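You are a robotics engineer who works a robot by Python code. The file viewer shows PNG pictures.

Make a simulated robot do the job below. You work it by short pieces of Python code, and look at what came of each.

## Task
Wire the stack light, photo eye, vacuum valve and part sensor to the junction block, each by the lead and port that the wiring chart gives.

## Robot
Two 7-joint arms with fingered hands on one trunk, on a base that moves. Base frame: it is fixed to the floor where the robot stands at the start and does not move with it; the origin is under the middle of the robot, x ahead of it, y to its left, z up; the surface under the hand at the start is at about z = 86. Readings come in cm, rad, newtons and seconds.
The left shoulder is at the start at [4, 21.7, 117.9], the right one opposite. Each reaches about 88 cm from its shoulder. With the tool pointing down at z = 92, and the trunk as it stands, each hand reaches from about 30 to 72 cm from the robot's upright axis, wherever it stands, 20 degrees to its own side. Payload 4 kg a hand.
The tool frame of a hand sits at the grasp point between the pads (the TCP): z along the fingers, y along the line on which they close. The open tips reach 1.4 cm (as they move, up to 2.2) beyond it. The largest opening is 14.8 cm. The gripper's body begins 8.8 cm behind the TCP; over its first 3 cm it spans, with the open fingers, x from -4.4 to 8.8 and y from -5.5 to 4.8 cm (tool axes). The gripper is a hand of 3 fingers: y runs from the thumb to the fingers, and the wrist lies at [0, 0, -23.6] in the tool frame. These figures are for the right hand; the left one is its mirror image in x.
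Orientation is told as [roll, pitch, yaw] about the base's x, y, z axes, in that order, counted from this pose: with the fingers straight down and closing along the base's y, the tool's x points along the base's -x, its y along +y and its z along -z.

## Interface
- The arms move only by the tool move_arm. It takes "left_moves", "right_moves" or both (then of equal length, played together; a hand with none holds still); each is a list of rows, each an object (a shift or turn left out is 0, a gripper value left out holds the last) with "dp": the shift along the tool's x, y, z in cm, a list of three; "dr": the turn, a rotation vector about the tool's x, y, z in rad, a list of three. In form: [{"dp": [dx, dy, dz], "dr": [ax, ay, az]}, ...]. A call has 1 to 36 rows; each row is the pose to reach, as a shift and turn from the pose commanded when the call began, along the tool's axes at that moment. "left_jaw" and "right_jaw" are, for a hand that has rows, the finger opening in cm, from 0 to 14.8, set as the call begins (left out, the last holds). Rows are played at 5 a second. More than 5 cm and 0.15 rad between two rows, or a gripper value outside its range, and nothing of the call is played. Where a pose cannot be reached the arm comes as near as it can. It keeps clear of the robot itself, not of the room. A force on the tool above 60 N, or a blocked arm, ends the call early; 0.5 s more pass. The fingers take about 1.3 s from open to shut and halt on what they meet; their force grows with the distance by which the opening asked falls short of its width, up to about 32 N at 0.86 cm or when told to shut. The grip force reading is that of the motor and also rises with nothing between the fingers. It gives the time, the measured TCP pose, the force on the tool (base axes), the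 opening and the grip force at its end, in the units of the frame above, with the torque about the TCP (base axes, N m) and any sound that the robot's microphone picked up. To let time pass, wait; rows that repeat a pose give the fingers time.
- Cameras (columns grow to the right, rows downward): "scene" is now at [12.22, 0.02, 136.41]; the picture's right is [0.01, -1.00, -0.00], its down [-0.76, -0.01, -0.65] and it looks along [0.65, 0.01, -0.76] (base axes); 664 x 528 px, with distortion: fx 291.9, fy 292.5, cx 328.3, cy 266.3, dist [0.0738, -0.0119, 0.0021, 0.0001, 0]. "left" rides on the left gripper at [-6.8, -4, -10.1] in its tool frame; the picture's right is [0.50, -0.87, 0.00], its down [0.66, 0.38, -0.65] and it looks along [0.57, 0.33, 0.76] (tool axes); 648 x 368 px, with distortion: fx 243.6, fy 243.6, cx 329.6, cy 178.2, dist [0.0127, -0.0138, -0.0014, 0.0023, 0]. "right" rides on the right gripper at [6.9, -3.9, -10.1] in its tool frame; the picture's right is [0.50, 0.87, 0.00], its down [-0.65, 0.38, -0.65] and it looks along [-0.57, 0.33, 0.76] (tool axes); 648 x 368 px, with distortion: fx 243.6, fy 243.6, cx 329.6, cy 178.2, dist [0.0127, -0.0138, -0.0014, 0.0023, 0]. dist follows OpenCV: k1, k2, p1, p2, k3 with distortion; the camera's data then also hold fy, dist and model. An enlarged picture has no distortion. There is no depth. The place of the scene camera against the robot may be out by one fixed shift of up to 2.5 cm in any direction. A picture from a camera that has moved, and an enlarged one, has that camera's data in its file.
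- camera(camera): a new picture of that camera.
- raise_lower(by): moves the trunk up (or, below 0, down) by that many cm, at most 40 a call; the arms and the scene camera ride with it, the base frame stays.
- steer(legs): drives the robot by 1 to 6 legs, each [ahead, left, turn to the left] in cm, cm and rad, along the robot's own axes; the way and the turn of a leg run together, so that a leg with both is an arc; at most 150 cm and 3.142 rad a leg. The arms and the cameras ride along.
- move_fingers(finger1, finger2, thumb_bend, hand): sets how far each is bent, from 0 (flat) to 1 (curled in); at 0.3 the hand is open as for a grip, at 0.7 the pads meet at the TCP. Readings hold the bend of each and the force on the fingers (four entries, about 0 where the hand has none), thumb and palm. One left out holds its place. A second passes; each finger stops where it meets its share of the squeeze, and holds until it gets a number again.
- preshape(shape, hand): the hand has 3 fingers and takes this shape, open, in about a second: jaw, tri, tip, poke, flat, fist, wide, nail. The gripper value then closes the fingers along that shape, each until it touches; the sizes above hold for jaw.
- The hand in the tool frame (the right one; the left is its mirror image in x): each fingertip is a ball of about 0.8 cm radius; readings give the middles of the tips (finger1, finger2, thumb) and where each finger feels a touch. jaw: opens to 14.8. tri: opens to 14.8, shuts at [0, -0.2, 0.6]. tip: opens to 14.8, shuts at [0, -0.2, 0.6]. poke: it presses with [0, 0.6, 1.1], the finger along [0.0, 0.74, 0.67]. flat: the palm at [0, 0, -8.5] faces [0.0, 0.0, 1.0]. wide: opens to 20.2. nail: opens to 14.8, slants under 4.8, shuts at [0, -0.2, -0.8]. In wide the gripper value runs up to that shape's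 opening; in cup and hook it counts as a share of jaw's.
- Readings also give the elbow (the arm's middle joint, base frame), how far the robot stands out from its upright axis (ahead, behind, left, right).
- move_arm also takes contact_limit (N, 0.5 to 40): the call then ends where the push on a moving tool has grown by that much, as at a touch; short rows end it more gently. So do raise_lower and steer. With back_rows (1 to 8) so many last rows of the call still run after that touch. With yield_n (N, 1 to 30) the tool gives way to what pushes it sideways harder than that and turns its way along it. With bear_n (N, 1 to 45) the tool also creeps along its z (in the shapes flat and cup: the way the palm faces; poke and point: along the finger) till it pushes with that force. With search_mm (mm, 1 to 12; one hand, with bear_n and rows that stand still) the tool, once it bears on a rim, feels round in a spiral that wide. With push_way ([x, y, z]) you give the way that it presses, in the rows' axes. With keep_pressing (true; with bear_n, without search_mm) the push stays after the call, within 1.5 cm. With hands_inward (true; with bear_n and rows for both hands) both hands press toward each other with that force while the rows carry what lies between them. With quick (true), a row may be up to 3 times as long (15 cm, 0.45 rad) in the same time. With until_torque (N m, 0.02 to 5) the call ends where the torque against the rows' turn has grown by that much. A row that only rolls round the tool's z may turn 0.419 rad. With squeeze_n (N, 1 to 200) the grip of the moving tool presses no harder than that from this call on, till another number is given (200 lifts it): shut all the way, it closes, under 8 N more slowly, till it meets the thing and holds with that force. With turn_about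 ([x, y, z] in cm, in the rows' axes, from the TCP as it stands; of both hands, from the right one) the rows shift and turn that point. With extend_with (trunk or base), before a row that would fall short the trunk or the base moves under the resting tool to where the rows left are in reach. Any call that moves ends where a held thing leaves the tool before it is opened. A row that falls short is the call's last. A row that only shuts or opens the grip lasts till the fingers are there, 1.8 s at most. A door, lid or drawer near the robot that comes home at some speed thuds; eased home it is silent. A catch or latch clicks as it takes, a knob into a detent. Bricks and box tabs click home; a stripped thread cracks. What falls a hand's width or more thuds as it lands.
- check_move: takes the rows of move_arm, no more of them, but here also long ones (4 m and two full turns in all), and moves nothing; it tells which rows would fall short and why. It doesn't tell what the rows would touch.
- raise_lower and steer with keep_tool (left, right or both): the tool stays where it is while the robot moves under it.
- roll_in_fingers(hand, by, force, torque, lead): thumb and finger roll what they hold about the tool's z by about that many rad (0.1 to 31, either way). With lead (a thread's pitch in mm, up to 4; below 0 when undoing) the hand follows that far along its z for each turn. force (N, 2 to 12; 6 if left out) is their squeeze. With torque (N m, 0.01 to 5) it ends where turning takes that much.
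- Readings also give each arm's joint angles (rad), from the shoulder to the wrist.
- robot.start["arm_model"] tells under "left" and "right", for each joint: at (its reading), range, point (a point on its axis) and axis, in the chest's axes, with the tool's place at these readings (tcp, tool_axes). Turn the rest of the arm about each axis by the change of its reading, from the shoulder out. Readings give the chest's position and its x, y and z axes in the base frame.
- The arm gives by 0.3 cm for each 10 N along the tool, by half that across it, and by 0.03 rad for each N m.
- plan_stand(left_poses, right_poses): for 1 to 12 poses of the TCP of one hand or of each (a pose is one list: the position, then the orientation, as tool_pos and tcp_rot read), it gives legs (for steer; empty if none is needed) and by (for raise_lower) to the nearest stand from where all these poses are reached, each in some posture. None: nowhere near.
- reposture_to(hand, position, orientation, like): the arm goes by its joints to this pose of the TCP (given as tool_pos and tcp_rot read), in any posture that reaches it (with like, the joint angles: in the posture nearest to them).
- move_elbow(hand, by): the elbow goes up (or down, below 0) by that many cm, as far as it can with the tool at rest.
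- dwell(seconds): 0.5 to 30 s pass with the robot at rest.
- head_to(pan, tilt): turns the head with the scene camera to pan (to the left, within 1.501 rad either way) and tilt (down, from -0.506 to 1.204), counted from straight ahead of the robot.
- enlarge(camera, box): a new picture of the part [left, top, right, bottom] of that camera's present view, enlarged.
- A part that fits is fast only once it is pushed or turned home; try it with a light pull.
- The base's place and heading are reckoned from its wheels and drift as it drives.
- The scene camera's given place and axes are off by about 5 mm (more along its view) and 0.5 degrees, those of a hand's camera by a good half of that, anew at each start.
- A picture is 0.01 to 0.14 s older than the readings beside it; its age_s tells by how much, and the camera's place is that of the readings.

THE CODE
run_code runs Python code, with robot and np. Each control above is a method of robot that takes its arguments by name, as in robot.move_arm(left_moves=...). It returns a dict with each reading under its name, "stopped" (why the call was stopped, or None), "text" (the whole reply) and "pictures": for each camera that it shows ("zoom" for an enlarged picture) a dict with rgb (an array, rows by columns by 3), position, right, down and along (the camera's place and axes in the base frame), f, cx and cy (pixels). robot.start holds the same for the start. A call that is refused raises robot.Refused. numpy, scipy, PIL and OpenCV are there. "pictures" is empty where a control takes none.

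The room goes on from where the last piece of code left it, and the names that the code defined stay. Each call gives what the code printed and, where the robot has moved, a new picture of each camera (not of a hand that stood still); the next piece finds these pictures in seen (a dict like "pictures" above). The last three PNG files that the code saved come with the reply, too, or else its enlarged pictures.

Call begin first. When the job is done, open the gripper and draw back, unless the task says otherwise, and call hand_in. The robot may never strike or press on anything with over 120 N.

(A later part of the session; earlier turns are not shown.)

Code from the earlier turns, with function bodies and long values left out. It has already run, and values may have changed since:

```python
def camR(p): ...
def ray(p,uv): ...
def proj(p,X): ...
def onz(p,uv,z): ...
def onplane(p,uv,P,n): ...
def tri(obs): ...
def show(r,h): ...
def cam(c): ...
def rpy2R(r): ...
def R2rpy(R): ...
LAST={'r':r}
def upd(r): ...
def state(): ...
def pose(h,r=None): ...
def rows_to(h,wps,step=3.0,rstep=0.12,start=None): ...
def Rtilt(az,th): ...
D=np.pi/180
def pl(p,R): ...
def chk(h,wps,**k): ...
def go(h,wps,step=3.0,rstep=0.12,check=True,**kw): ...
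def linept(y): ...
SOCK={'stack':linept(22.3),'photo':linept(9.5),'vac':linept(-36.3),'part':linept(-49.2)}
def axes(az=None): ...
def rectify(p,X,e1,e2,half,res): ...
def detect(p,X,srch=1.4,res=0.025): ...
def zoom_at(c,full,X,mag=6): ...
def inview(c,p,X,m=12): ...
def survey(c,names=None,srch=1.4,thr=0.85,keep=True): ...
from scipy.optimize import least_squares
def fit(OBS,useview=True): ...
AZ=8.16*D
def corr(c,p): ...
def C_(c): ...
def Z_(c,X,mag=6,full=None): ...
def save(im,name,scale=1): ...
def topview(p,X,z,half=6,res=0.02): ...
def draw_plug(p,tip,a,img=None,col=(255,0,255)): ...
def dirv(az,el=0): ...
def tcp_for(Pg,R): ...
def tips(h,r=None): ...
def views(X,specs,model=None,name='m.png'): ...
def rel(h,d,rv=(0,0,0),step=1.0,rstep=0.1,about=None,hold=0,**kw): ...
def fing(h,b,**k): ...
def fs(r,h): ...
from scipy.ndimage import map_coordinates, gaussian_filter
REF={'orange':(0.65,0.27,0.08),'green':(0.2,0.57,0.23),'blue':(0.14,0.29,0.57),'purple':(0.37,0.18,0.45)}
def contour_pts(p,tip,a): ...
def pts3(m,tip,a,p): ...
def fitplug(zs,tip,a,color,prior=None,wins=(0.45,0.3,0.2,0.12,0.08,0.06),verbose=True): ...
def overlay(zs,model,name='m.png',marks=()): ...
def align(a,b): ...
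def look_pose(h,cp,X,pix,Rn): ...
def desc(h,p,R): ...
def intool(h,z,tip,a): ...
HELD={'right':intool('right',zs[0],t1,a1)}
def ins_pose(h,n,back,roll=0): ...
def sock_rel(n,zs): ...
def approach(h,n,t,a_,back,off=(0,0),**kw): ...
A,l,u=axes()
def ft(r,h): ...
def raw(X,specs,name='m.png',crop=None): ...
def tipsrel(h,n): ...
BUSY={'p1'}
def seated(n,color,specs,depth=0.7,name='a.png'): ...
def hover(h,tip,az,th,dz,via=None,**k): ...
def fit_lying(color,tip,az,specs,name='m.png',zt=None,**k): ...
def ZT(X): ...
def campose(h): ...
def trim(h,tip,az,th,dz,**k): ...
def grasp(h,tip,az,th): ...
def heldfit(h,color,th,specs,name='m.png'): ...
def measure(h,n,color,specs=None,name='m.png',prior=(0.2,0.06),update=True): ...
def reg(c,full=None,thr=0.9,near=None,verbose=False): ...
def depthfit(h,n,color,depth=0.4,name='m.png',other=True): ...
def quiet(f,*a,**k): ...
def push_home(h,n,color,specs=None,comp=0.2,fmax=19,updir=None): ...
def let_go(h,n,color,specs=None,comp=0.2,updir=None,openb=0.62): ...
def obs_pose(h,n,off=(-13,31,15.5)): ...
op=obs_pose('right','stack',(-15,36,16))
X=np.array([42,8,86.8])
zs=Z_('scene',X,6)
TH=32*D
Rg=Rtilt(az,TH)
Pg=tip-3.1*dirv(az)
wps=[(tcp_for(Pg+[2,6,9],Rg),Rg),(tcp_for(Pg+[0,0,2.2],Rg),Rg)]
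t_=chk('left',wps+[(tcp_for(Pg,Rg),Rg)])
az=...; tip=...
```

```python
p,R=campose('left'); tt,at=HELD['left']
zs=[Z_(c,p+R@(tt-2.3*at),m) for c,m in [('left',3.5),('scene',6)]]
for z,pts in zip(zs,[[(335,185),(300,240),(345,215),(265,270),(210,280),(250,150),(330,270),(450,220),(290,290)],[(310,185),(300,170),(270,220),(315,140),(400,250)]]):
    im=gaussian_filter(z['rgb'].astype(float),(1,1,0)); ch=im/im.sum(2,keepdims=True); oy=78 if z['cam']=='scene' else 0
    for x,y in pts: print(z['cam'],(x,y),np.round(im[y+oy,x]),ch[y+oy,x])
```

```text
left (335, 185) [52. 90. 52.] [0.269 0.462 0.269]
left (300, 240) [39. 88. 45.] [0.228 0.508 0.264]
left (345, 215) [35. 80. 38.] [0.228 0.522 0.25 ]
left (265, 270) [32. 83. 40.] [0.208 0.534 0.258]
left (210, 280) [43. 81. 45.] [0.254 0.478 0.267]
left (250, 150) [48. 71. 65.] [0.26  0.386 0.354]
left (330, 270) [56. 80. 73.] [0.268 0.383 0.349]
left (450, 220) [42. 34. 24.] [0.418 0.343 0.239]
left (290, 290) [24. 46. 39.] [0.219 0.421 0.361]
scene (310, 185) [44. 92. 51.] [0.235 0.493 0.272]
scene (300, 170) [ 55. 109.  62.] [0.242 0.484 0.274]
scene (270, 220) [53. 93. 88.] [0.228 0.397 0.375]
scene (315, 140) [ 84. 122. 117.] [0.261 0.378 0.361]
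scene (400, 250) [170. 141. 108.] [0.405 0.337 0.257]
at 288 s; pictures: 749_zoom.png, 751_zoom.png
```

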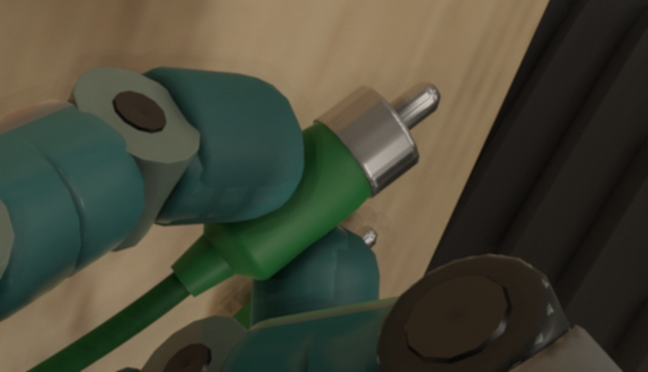

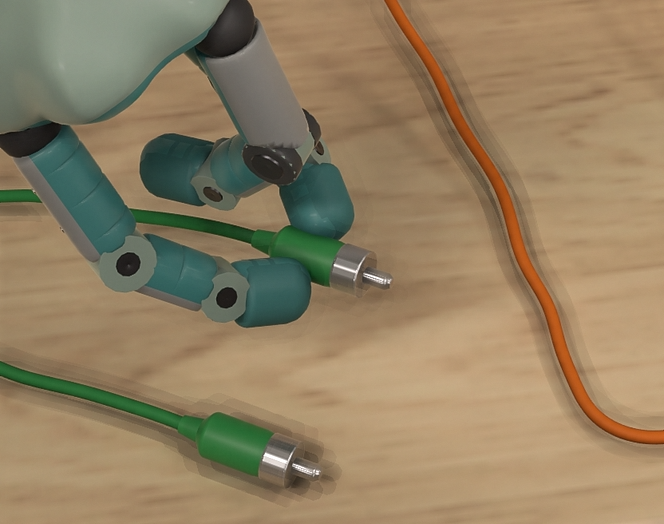

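```python
REF['green']=(0.235,0.50,0.265)
def fitplug(zs,tip,a,color,prior=None,wins=(0.45,0.3,0.2,0.12,0.08,0.06),verbose=True):
    x=np.r_[tip,np.arctan2(a[1],a[0]),np.arcsin(a[2])]; x0=x.copy(); ref=np.array(REF[color]); pre=[]
    TP=np.vstack([tips('left')[:2],tips('right')[:2]]); TP=TP[np.linalg.norm(TP-tip,axis=1)<8]
    for z in zs:
        im=gaussian_filter(z['rgb'].astype(float),(1,1,0)); ch=im/(im.sum(2,keepdims=True)+1e-6)
        fg=(ch[...,0]<0.295)&(ch[...,1]-ch[...,2]<0.085)&(ch[...,1]-ch[...,2]>-0.03)&(ch[...,1]>0.345)
        pre.append((im,np.linalg.norm(ch-ref,axis=2),fg.astype(float)))
    for w in wins:
        data=[]
        for z,(im,dist,fg) in zip(zs,pre):
            tp,aa=x[:3],dirv(x[3],x[4]); m,_,_=contour_pts(z,tp,aa); P,T,O=pts3(m,tp,aa,z)
            uv=proj(z,P); t=proj(z,P+0.01*T)-uv; t/=np.linalg.norm(t,axis=1,keepdims=True); n=np.c_[t[:,1],-t[:,0]]
            n*=np.sign(((proj(z,P+0.01*O)-uv)*n).sum(1))[:,None]
            sc=z['f']/((tp-2.5*aa-z['position'])@z['along']); k=max(3,int(w*sc)); ss=np.arange(-k-4,k+5,0.5); keep=[];tg=[];wt=[]
            behind=np.zeros(len(m),bool)
            if len(TP)==2:
                dd=np.linalg.norm(TP-z['position'],axis=1); far=dd.argmax()
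                if abs(dd[0]-dd[1])>0.5:
                    tu=proj(z,TP); dn=np.linalg.norm(uv[:,None]-tu[None],axis=2)
                    behind=(dn[:,far]<dn[:,1-far])&(dn[:,1-far]>1.15*sc)&(m[:,4]==0)
            for i in range(len(m)):
                if m[i,5]>0 and w>0.21: continue
                xy=uv[i]+ss[:,None]*n[i]
                if xy.min()<0 or xy[:,0].max()>im.shape[1]-1 or xy[:,1].max()>im.shape[0]-1: continue
                co=[xy[:,1],xy[:,0]]; f=map_coordinates(fg,co,order=1)
                if m[i,5]==0:
                    d=map_coordinates(dist,co,order=1); g=np.gradient(np.minimum(d,0.3)); ins=np.r_[d[:7],d[:-7]]; g=g*(ins<(0.09 if color=='green' else 0.13))
                    thr=0.004
                else:
                    c=np.array([map_coordinates(im[...,j],co,order=1) for j in range(3)]); g=np.linalg.norm(np.gradient(c,axis=1),axis=0); thr=2.5
                g[:8]=0; g[-8:]=0; j=g.argmax()
                if g[j]<thr or j in (8,len(g)-9): continue
                if f[max(0,j-8):j-4].max()>0.5 or (f[j+4:j+9].max()>0.5 and not behind[i]): continue
                keep.append(i); tg.append(uv[i]+ss[j]*n[i]); wt.append(1.0 if m[i,5]==0 else 0.6)
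            if keep: data.append((z,m[keep],np.array(tg),n[keep],np.array(wt),sc))
        def res(x):
            out=[]
            for z,m,tg,n,wt,sc in data:
                P,_,_=pts3(m,x[:3],dirv(x[3],x[4]),z); out+=list(((proj(z,P).reshape(-1,2)-tg)*n).sum(1)*wt/sc/0.025)
            pr=prior or (1.0,0.3); out=np.array(out); k=1.0 if w<0.15 else 3.0
            out=np.sign(out)*k*np.sqrt(np.log1p((out/k)**2))
            return np.r_[out,(x[:3]-x0[:3])/pr[0],(x[3:]-x0[3:])/pr[1]]
        s=least_squares(res,x); x=s.x
    if verbose: print('fit tip',x[:3],'az %.1f el %.1f'%(x[3]/D,x[4]/D),'n',[len(d[1]) for d in data],'med',np.round(np.median(np.abs(res(x)[:-5]))*0.025,3))
    return x[:3],dirv(x[3],x[4])
heldfit('left','green',TH,[('left',3.5),('scene',6)])
ip=ins_pose('left','stack',3.5); desc('left',*ip)
print(chk('left',[(ip[0]+[-5,0,2],ip[1]),ip,ins_pose('left','stack',-2)]))
# where is the lamp?
Sx=C_('scene'); Rx=C_('right')
print(tri([(Sx,(221,130)),(Rx,(179,100))]),tri([(Sx,(234,185)),(Rx,(262,73))]))
```

```text
fit tip [42.134  4.072 91.295] az -113.3 el 5.4 n [42, 28] med 0.008
(array([ 0.168, -2.61 ,  2.286]), array([ 0.03 , -0.893,  0.448]))
left tcp [62.371 21.319 92.428] z [ 0.442  0.078 -0.894] wrist [ 51.941  19.489 113.519] cam [ 60.201  27.661 103.062]
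every row is in reach
left fingertips at the last pose, as now bent (base frame): [[67.9, 23.3, 92.3], [68.2, 20.9, 92.0], [63.6, 21.4, 94.8]]
(array([ 72.391,  22.428, 113.592]), array([0.009, 0.009])) (array([ 72.074,  22.675, 101.582]), array([0.023, 0.023]))
at 288 s; pictures: scene, m.png
```

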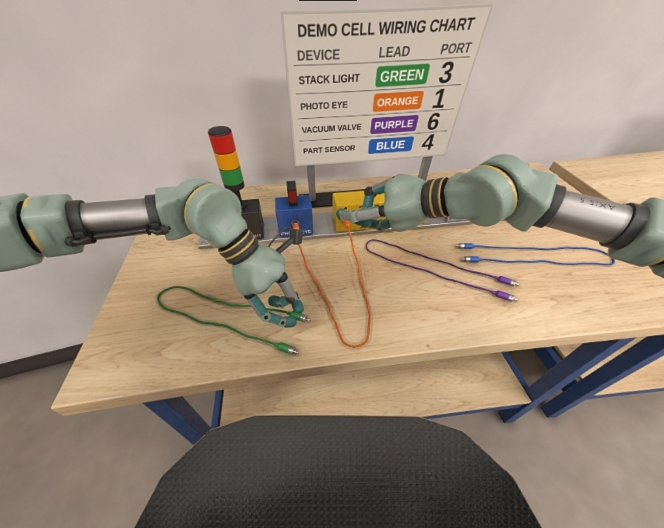

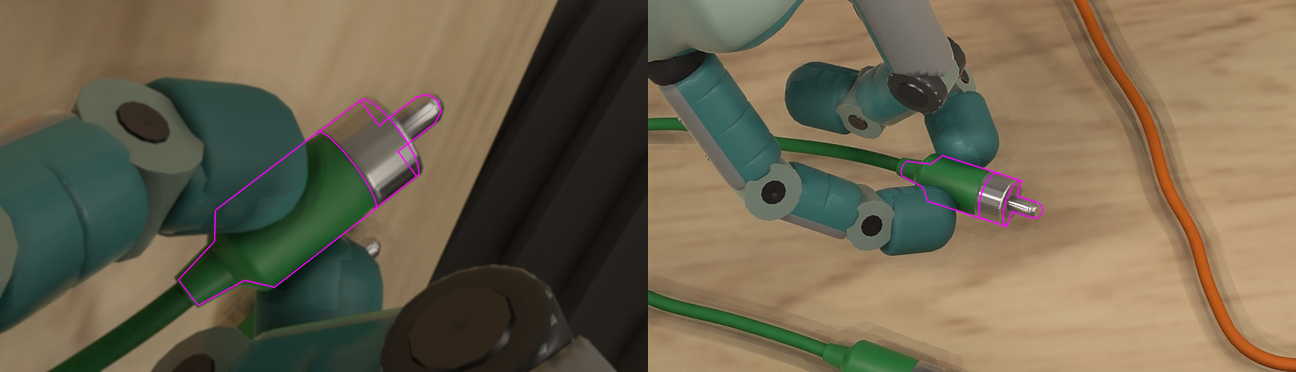

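```python
r=go('left',[(ip[0]+[-6,-1,3],ip[1]),ip],step=1.5,rstep=0.08); fs(state(),'left')
t,a1=measure('left','stack','green',name='a.png')
```

```text
bend [0.7, 0.68, 1.0] ff [10.4, 10.9, 0.1, 0.0, 0.1, 0.0] gf 10.7 tips [[-1.11, -0.06, 0.36], [1.34, 0.06, 0.57]] touch [[-0.59, 0.01, 0.51], [0.74, 0.07, 0.77], None] F [-0.25, 0.21, -0.4]
fit tip [65.568 21.766 91.89 ] az 7.2 el 0.3 n [34, 29] med 0.009
   [('left', array([-0.07, -0.07, -0.03])), ('right', array([0.08, 0.  , 0.05]))] tip rel socket: along -3.63 left 0.06 up 0.33 | yaw err -1.0 el 0.3
at 296 s; pictures: scene, left, a.png
```

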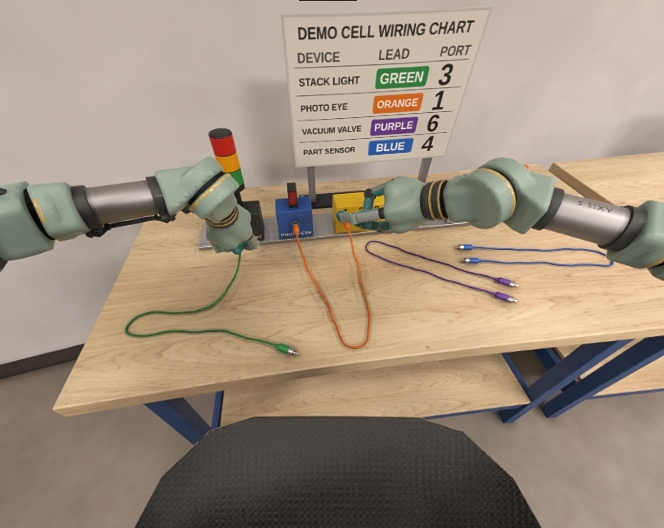

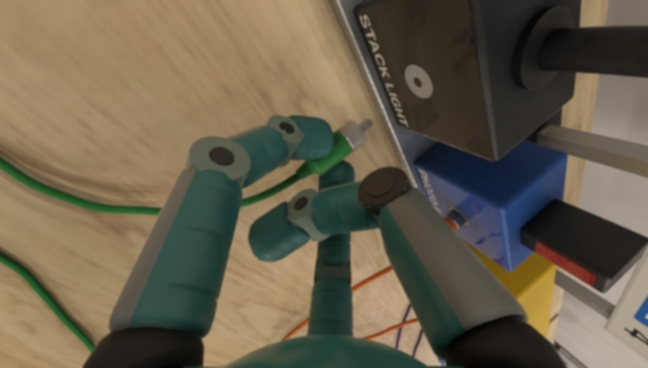

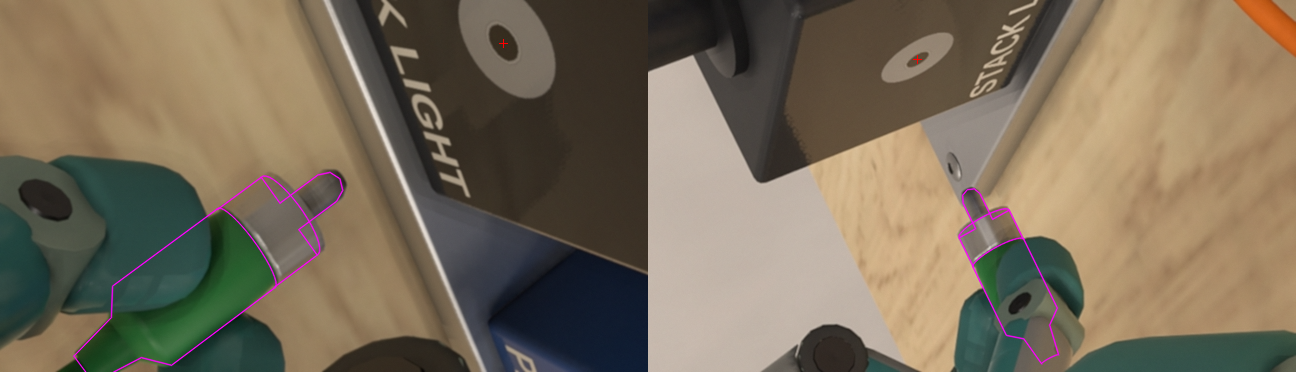

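```python
def start_pin(h,n,color,t,a1,specs=None,comp=0.18,updir=None):
    A,l,u=axes(); ud=u if updir is None else updir
    r=approach(h,n,t,a1,0.8,contact_limit=3)
    if r['stopped']: return False
    t,a1=measure(h,n,color,specs,name='a.png'); e=t-SOCK[n]
    if np.hypot(e@l,e@u)>0.15 or a1@A<np.cos(3*D):
        r=approach(h,n,t,a1,0.7,step=0.15,contact_limit=3); t,a1=measure(h,n,color,specs,name='a.png'); e=t-SOCK[n]
        if np.hypot(e@l,e@u)>0.2 or a1@A<np.cos(4*D): print('not lined up'); return False
    r=approach(h,n,t,a1,0.35,step=0.15,contact_limit=3); ft(r,h)
    BUSY.add(n); F=0
    for i in range(8):
        s=0.3 if F>-7 else 0.18
        r=rel(h,s*A+(comp*s*ud if i>0 else 0),step=0.1,hold=3); ft(r,h)
        F=np.array(r[h+'_mean force'])@A
        if r['stopped'] or F<-9.2 or 'snap' in r['text']: break
    return depthfit(h,n,color,0.45)
print(start_pin('left','stack','green',t,a1))
```

```text
fit tip [68.414 22.076 91.512] az 8.7 el 0.7 n [37, 25] med 0.011
   [('left', array([-0.06, -0.18,  0.06])), ('right', array([0.08, 0.  , 0.05]))] tip rel socket: along -0.77 left -0.04 up -0.04 | yaw err 0.6 el 0.7
F a,l,u [ 0.2 -0.8 -0.4] p a,l,u [68.   12.34 92.32] ff [10.4, 10.8] tips [[-1.11, -0.06, 0.36], [1.34, 0.06, 0.57]] []
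F a,l,u [-0.3  0.   0.1] p a,l,u [68.44 12.27 92.37] ff [10.4, 10.8] tips [[-1.11, -0.06, 0.36], [1.34, 0.06, 0.57]] []
F a,l,u [-1.9 -0.2 -0.1] p a,l,u [68.57 12.24 92.35] ff [10.9, 11.0] tips [[-1.11, -0.06, 0.36], [1.22, 0.2, 0.54]] []
F a,l,u [-3.9 -0.1  0.1] p a,l,u [68.78 12.12 92.41] ff [11.3, 11.6] tips [[-1.12, 0.03, 0.4], [1.22, 0.31, 0.6]] []
F a,l,u [-6.1  0.2  0.4] p a,l,u [69.01 12.2  92.45] ff [11.6, 12.0] tips [[-1.1, 0.06, 0.35], [1.2, 0.4, 0.67]] []
F a,l,u [-9.   0.4  0.7] p a,l,u [69.16 12.24 92.49] ff [12.1, 11.9] tips [[-1.18, 0.3, 0.39], [1.29, 0.49, 0.69]] []
F a,l,u [-9.8  0.4  0.9] p a,l,u [69.39 12.11 92.56] ff [12.3, 12.1] tips [[-1.18, 0.3, 0.39], [1.21, 0.59, 0.69]] []
   own cam: depth 0.45 left 0.01 yaw -1.3 el -1.3
0.449249318253449
at 308 s; pictures: scene, left, a.png, m.png
```

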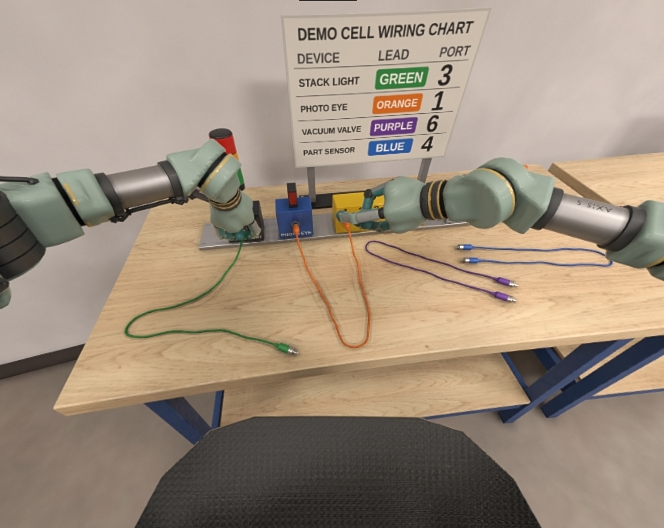

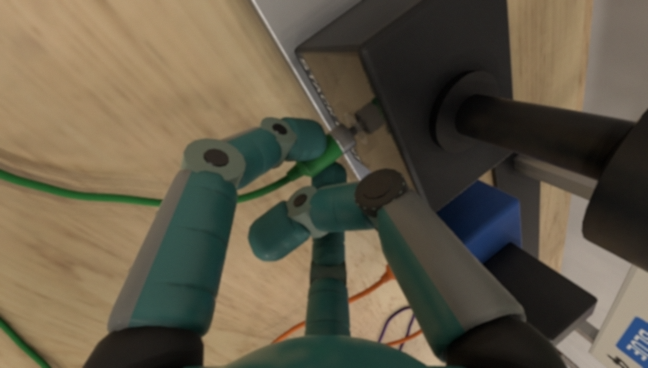

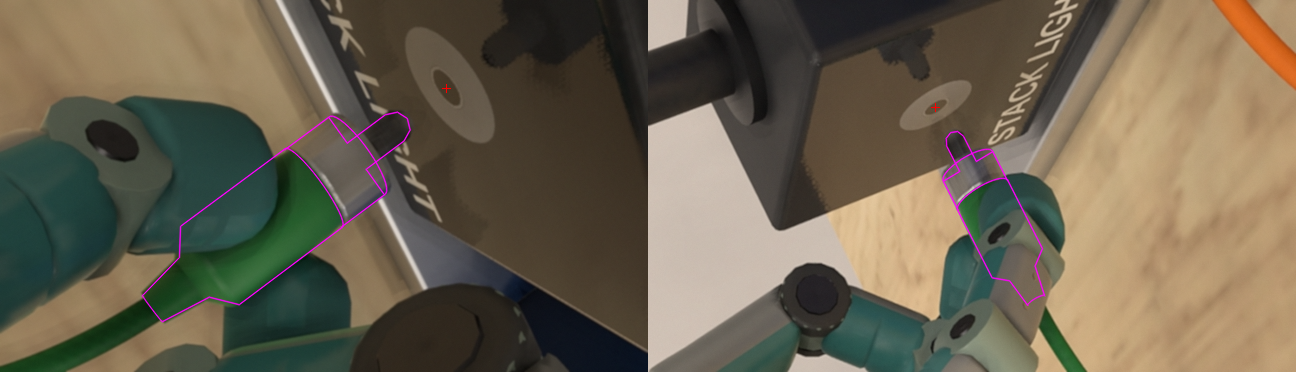

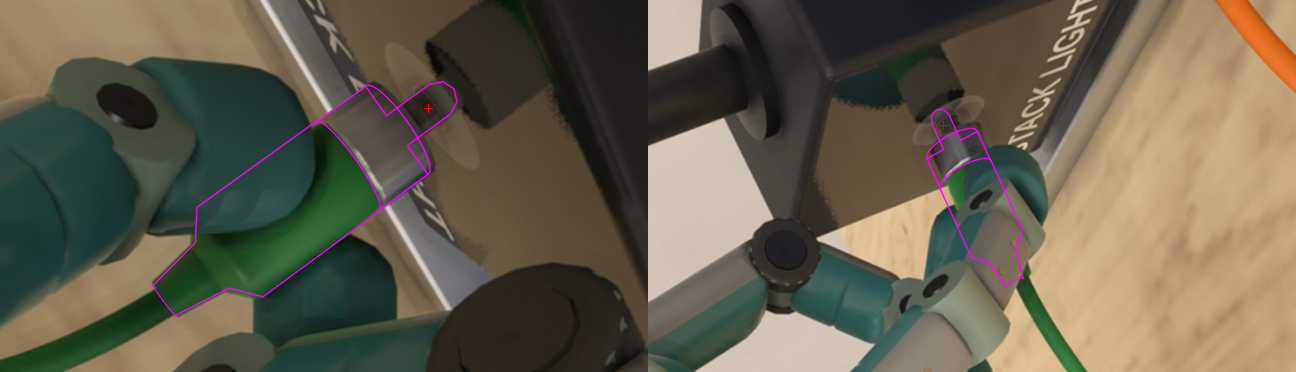

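```python
def shift_back(h,n,color,specs=None,comp=0.18,updir=None,openb=0.62):
    A,l,u=axes(); ud=u if updir is None else updir; o='left' if h=='right' else 'right'; specs=specs or [(h,4),(o,6)]
    r=rel(h,-0.4*A-comp*0.4*ud,step=0.1,hold=3); ft(r,h)
    r=fing(h,openb); ft(r,h)
    r=rel(h,-1.6*A,step=0.3,hold=2); ft(r,h)
    t,a_=seated(n,color,specs,0.45)
    # where the closed pinch would be, against the strain relief
    p,R=campose(h); d=reg(h,near=SOCK[n]); P=p+d+R@np.array([0,0.3,0.45]); want=t-4.62*a_+0.3*ud
    e=want-P; print('regrip offset',np.round([e@A,e@l,e@u],2)); return t,a_,e
t,a1,e=shift_back('left','stack','green')
```

```text
F a,l,u [-4.3  0.   0.1] p a,l,u [69.22 12.17 92.51] ff [10.4, 10.7] tips [[-1.13, 0.14, 0.4], [1.34, 0.44, 0.62]] []
F a,l,u [-1.  -0.1  0.3] p a,l,u [69.4  12.26 92.41] ff [0.0, 0.1] tips [[-1.96, 1.12, 0.61], [2.0, 1.12, 0.6]] []
F a,l,u [-0.3 -0.  -0. ] p a,l,u [67.67 12.32 92.48] ff [0.0, 0.0] tips [[-1.96, 1.12, 0.61], [2.0, 1.12, 0.6]] []
left [] [0. 0. 0.]
right [] [0. 0. 0.]
fit tip [69.648 22.212 91.338] az 7.5 el -0.8 n [48, 40] med 0.018
depth 0.47 left -0.08 up -0.22 yaw -0.7 el -0.8
regrip offset [ 0.03 -0.04 -0.28]
at 313 s; pictures: scene, left, a.png
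```

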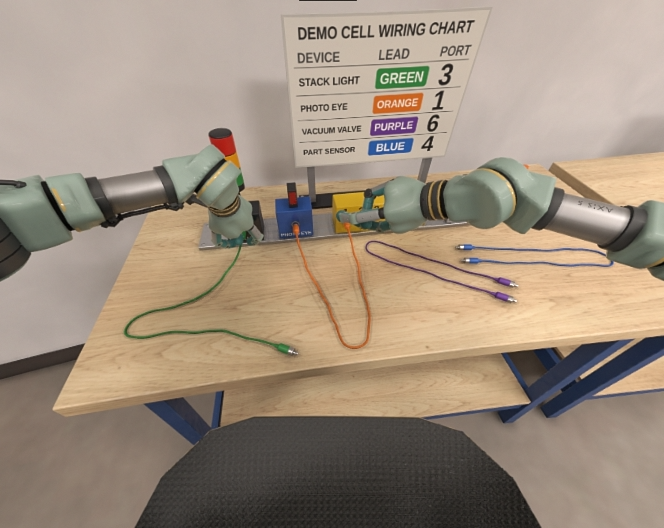

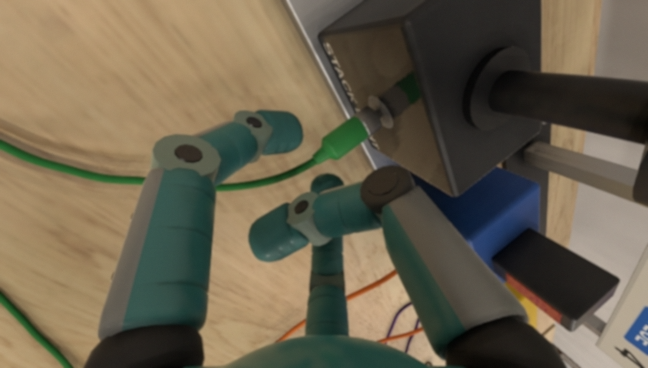

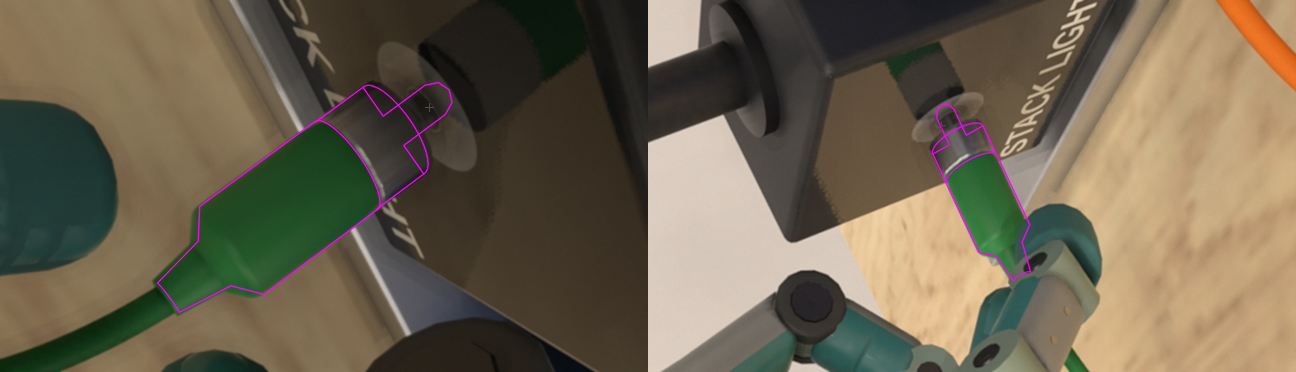

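```python
def seated(n,color,specs,depth=0.7,name='a.png'):
    A,l,u=axes(); zs=[]; ok=[]
    for c,m in specs:
        full=C_(c); d=reg(c,full,near=SOCK[n]); z=Z_(c,SOCK[n]-1.8*A,m,full); z['position']=z['position']+d; zs.append(z); ok.append(np.linalg.norm(d)>0)
    t0=SOCK[n]+depth*A; a0=A.copy(); deps=[]
    # each camera alone first: slide the picture sideways so that the pin lies in the hole
    for z in zs:
        t,a_=fitplug([z],t0,a0,color,prior=(0.2,0.06),verbose=False)
        v=SOCK[n]-z['position']; e1=np.cross(A,v); e1/=np.linalg.norm(e1); v/=np.linalg.norm(v)
        M=t-a_*((t-SOCK[n])@A-0.25)/(a_@A); z['position']=z['position']-e1*((M-SOCK[n]-0.25*A)@e1)
        e2=np.cross(v,e1); B=t-1.85*a_; k=(B-z['position'])@v; Bp=z['position']+(B-z['position'])*1.0
        # depth of the sleeve's rear edge as this camera sees it, were it on the socket's axis
        w=np.cross(e1,B-z['position']); deps.append(1.85-((SOCK[n]-z['position'])@w)/(A@w))
    dm=np.average(deps,weights=[(3 if o else 1)*(2 if i==0 else 1) for i,o in enumerate(ok)])
    for z,dp in zip(zs,deps): z['position']=z['position']+(dm-dp)*A
    t,a_=fitplug(zs,SOCK[n]+dm*A,A,color,prior=(0.1,0.1),wins=(0.3,0.2,0.12,0.08,0.06)); overlay(zs,(t,a_),name,[SOCK[n]]); e=t-SOCK[n]
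    LAST['zs']=zs
    print('depth %.2f'%(e@A),np.round(deps,2),ok,'left %.2f up %.2f yaw %.1f el %.1f'%(e@l,e@u,(np.arctan2(a_[1],a_[0])-AZ)/D,np.arcsin(a_[2])/D)); return t,a_
def regrip_off(h,t,a_,updir=None):
    A,l,u=axes(); ud=u if updir is None else updir
    tt,at=intool(h,LAST['zs'][0],t,a_); R=pose(h)[1]
    e=R@(tt-4.62*at-np.array([0,0.3,0.45]))+0.3*ud; print('regrip offset',np.round([e@A,e@l,e@u],2)); return e
def shift_back(h,n,color,specs=None,comp=0.18,updir=None,openb=0.62):
    A,l,u=axes(); ud=u if updir is None else updir; o='left' if h=='right' else 'right'; specs=specs or [(h,4),(o,6)]
    r=rel(h,-0.4*A-comp*0.4*ud,step=0.1,hold=3); ft(r,h)
    r=fing(h,openb); ft(r,h)
    r=rel(h,-1.6*A,step=0.3,hold=2); ft(r,h)
    t,a_=seated(n,color,specs,0.45); return t,a_,regrip_off(h,t,a_,ud)
t,a1=seated('stack','green',[('left',4),('right',6)],0.45); e=regrip_off('left',t,a1)
```

```text
fit tip [69.603 22.275 91.541] az 7.4 el -0.7 n [47, 42] med 0.017
depth 0.43 [0.41 0.49] [np.False_, np.False_] left -0.01 up -0.02 yaw -0.7 el -0.7
regrip offset [-0.03  0.06 -0.1 ]
at 313 s; pictures: a.png
```

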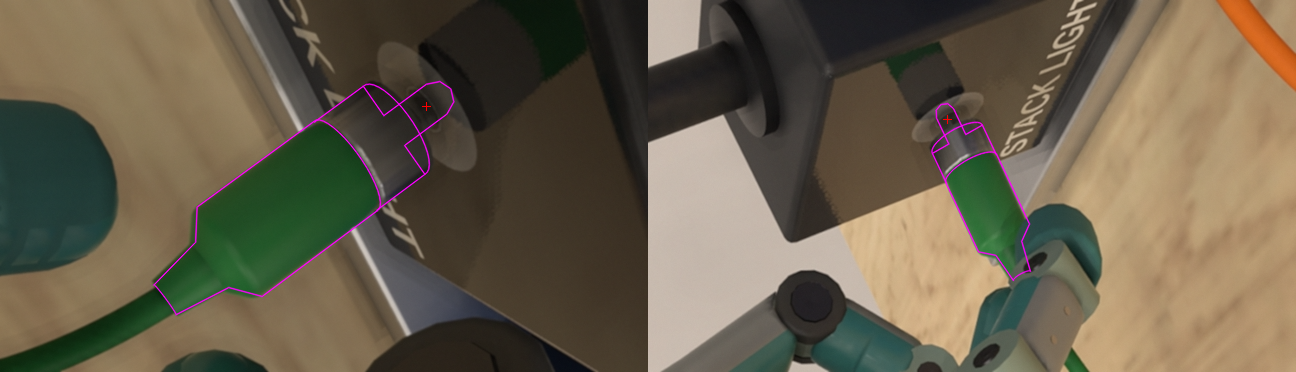

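```python
z=LAST['zs'][1]; im=draw_plug(z,t,a1)
save(np.hstack([z['rgb'][80:320,220:460],im[80:320,220:460]]),'m.png',3)
```

```text
at 313 s; pictures: m.png
```

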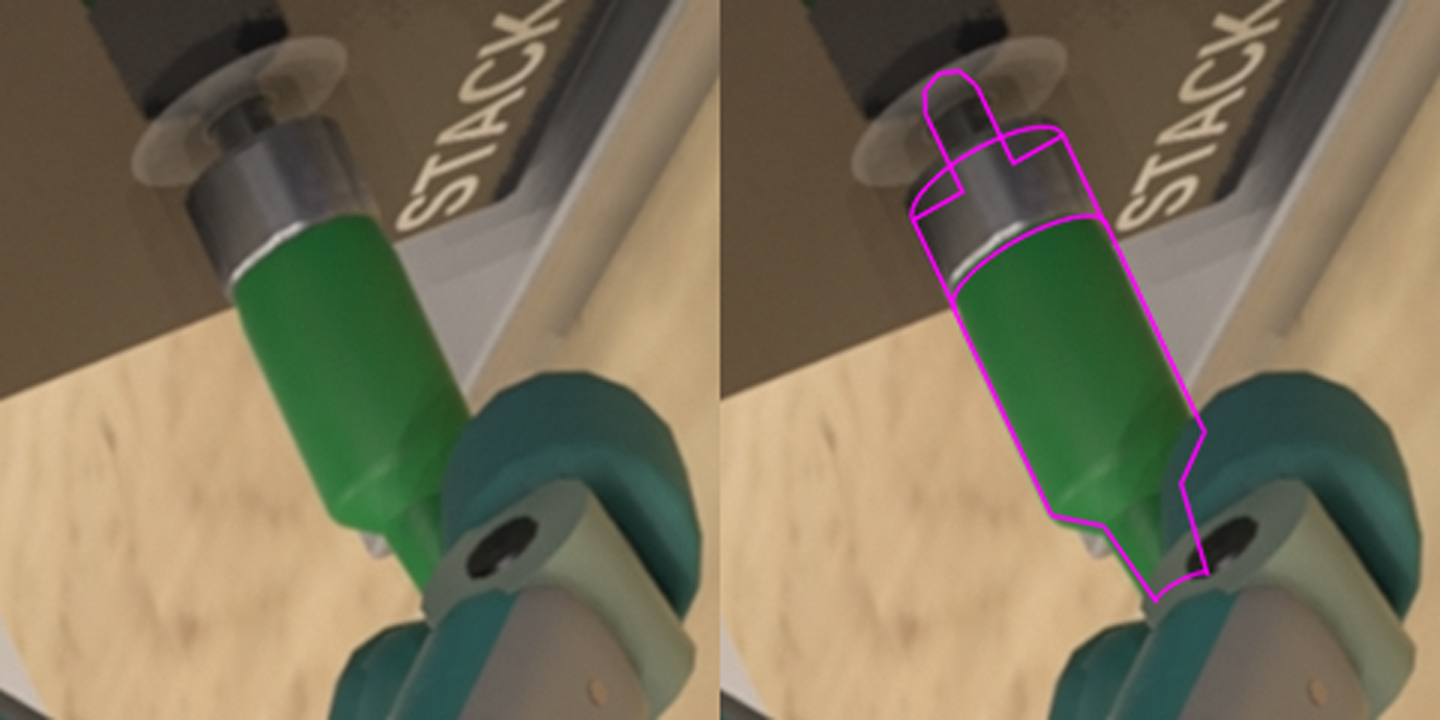

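```python
def finish(h,n,color,e,specs=None,updir=None,openb=0.62):
    if np.linalg.norm(e)>0.08: rel(h,np.clip(e,-0.5,0.5),step=0.15,hold=1)
    for b in [0.68,0.73,0.76]:
        r=fing(h,b); ft(r,h)
    if min(r[h+'_finger forces'][:2])<4: print('no grip'); return False
    ok=push_home(h,n,color,specs,updir=updir)
    if ok: let_go(h,n,color,specs,updir=updir,openb=openb)
    return ok
print(finish('left','stack','green',e))
```

```text
F a,l,u [-0.7 -0.1 -0. ] p a,l,u [67.61 12.29 92.4 ] ff [3.1, 2.8] tips [[-1.06, 0.51, 0.52], [0.96, 0.52, 0.45]] []
F a,l,u [-3.3  0.3 -0. ] p a,l,u [67.58 12.32 92.53] ff [7.7, 8.2] tips [[-1.03, 0.26, 0.61], [0.88, 0.37, 0.47]] []
F a,l,u [-4.  -0.4 -0. ] p a,l,u [67.58 12.32 92.48] ff [9.6, 10.2] tips [[-1.03, 0.21, 0.46], [0.84, 0.17, 0.42]] []
   depth 0.58 yaw -1.3 el -4.9 F -4.0
F a,l,u [-4.2 -0.1  0. ] p a,l,u [67.43 12.12 92.37] ff [9.8, 10.1] tips [[-0.97, 0.21, 0.41], [0.84, 0.17, 0.42]] []
   depth 0.58 yaw -0.9 el -4.1 F -4.2
F a,l,u [-3.9 -0.2 -0.2] p a,l,u [67.48 12.15 92.03] ff [9.6, 10.0] tips [[-0.89, 0.28, 0.38], [0.84, 0.17, 0.42]] []
   depth 0.48 yaw -0.3 el -1.6 F -3.9
F a,l,u [-7.6 -0.2  0. ] p a,l,u [67.56 12.15 91.93] ff [9.9, 11.0] tips [[-0.95, 0.3, 0.53], [0.92, 0.33, 0.36]] []
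   depth 0.56 yaw 0.2 el -0.6 F -7.6
F a,l,u [-10.8   0.1  -0.1] p a,l,u [67.96 12.08 91.87] ff [10.9, 11.8] tips [[-1.01, 0.52, 0.54], [0.91, 0.47, 0.49]] []
   depth 0.57 yaw 0.6 el 1.9 F -10.8
F a,l,u [-13.3   0.1  -0.2] p a,l,u [68.21 12.22 92.16] ff [12.2, 12.7] tips [[-1.05, 0.61, 0.45], [0.84, 0.72, 0.48]] []
   depth 0.67 yaw -0.6 el 0.7 F -13.3
F a,l,u [-13.3  -0.2  -0.2] p a,l,u [68.48 12.13 92.25] ff [12.2, 12.9] tips [[-1.05, 0.61, 0.45], [0.91, 0.74, 0.55]] ['heard: snap']
   depth 0.98 yaw 0.6 el -0.6 F -13.3
F a,l,u [-1.3 -0.5  0. ] p a,l,u [68.03 12.22 92.11] ff [8.3, 9.1] tips [[-0.92, 0.2, 0.4], [0.85, 0.24, 0.39]] []
F a,l,u [ 0.8 -0.5 -0.1] p a,l,u [67.96 12.19 92.03] ff [8.1, 8.6] tips [[-0.91, 0.09, 0.47], [0.89, 0.16, 0.39]] []
F a,l,u [ 4.  -0.3 -0.1] p a,l,u [67.79 12.13 92.1 ] ff [7.8, 8.0] tips [[-0.82, -0.14, 0.32], [0.88, -0.09, 0.36]] []
F a,l,u [ 0.5 -0.2 -0. ] p a,l,u [67.54 12.18 92.06] ff [0.0, 0.0] tips [[-2.01, 1.07, 0.53], [2.01, 1.11, 0.52]] []
F a,l,u [-0.2  0.9 -0.8] p a,l,u [66.68 12.24 93.55] ff [0.1, 0.1] tips [[-2.01, 1.07, 0.53], [2.01, 1.11, 0.52]] []
fit tip [70.187 22.359 91.486] az 7.4 el -3.3 n [45, 42] med 0.015
depth 1.02 [1.05 1.03] [np.False_, np.False_] left -0.01 up -0.07 yaw -0.7 el -3.3
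True
at 336 s; pictures: scene, left, a.png
```

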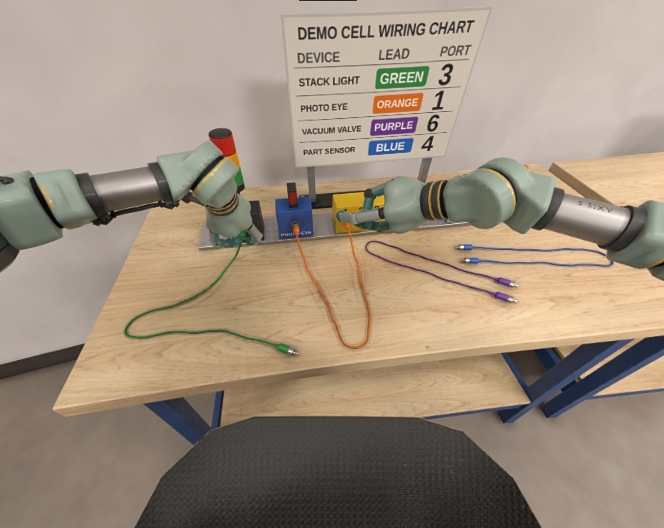

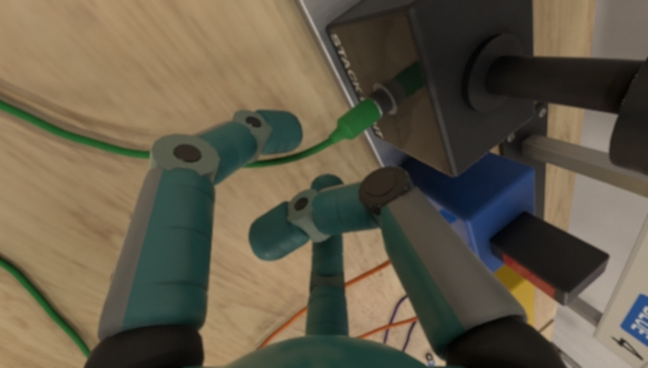

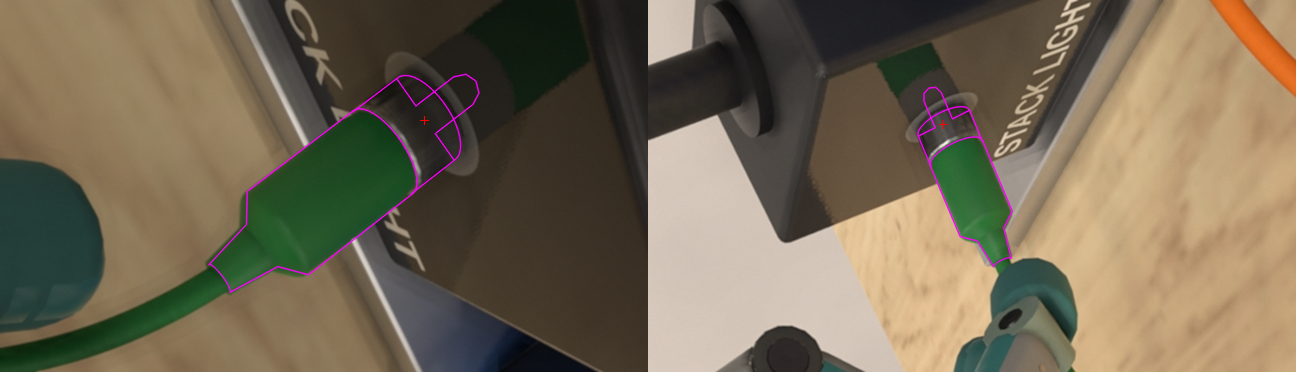

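```python
r=rel('left',-4*A+7*u,step=1.5)
state()
def pick_pose(tip,az,th=32*D,dz=0):
    Rg=Rtilt(az,th); return tcp_for(np.array(tip)-3.1*dirv(az)+[0,0,dz],Rg),Rg
def ps(h,poses): 
    q=robot.plan_stand(**{h+'_poses':[pl(*p) for p in poses]}); return q['text'].replace('\n',' | ')[:200]
g2=np.array([38.03,6.48,86.8])
print(ps('left',[pick_pose(g2,-111*D)]))
print(ps('left',[ins_pose('left','p3',-2.2)]))
print(ps('left',[pick_pose(g2,-111*D),ins_pose('left','p3',-2.2)]))
print(chk('left',[ins_pose('left','p3',6),ins_pose('left','p3',-2.2)]))
Sx=C_('scene')
ims=[topview(Z_('scene',X,6),X,ZT(X)) for X in [np.array([39,9,86.8]),np.array([65.5,-35,86.9]),np.array([54,-39,86.9])]]
save(np.hstack(ims),'m.png')
```

```text
legs: [] | by: 0.0
legs: [[15.0, -22.5, 0.0]] | by: 0.0
legs: [[15.0, -22.5, 0.0]] | by: 0.0
left hand would fall short: row 6, 7, 8, 9, 10 (row 6: the arm would meet the other arm; short by 1.4 cm and 0.0 rad; no clear posture reaches the last pose from here; it does with the base 7.1 cm ahead and -7.1 to the left and the trunk moved by -15.0; with extend_with the robot looks for a place from which the rows are in reach)
left fingertips at the last pose, as now bent (base frame): [[71.8, -9.6, 91.5], [72.5, -13.6, 91.6], [68.8, -12.2, 94.7]]
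at 338 s; pictures: scene, left, m.png
```

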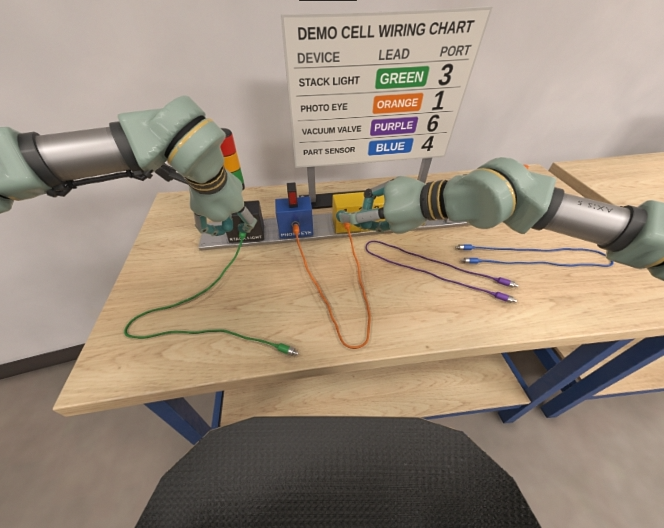

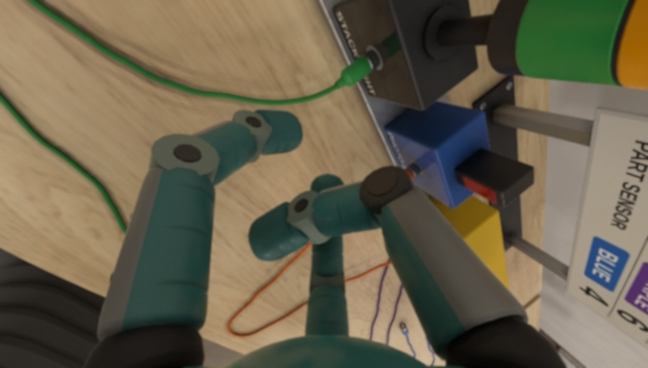

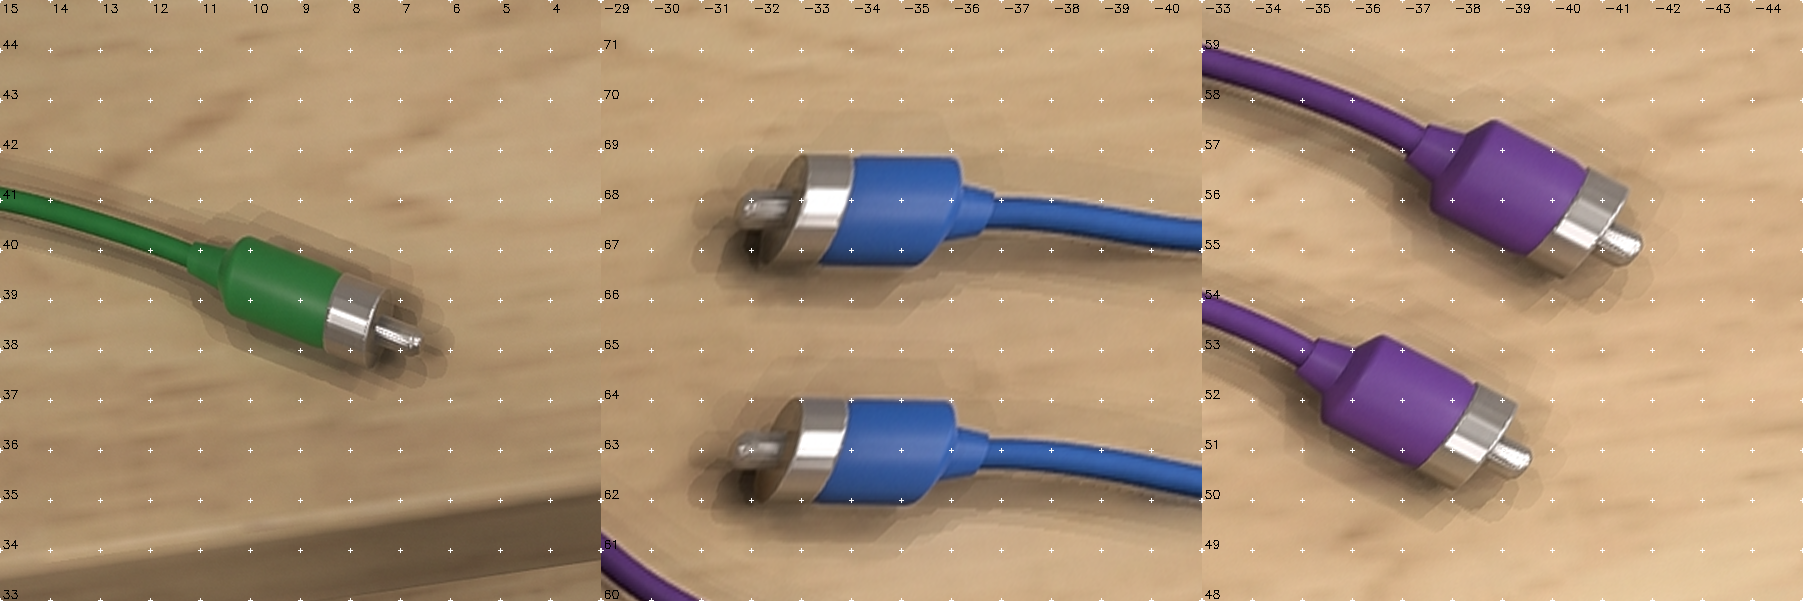

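```python
r=upd(robot.head_to(pan=-0.45,tilt=1.0)); Sx=C_('scene')
z=corr('scene',robot.enlarge(camera='scene',box=[200,230,560,500])['pictures']['zoom'])
im=Sx['rgb'].copy()
A,l,u=axes()
save(im,'a.png',1.5)
```

```text
at 339 s; pictures: scene, a.png
```

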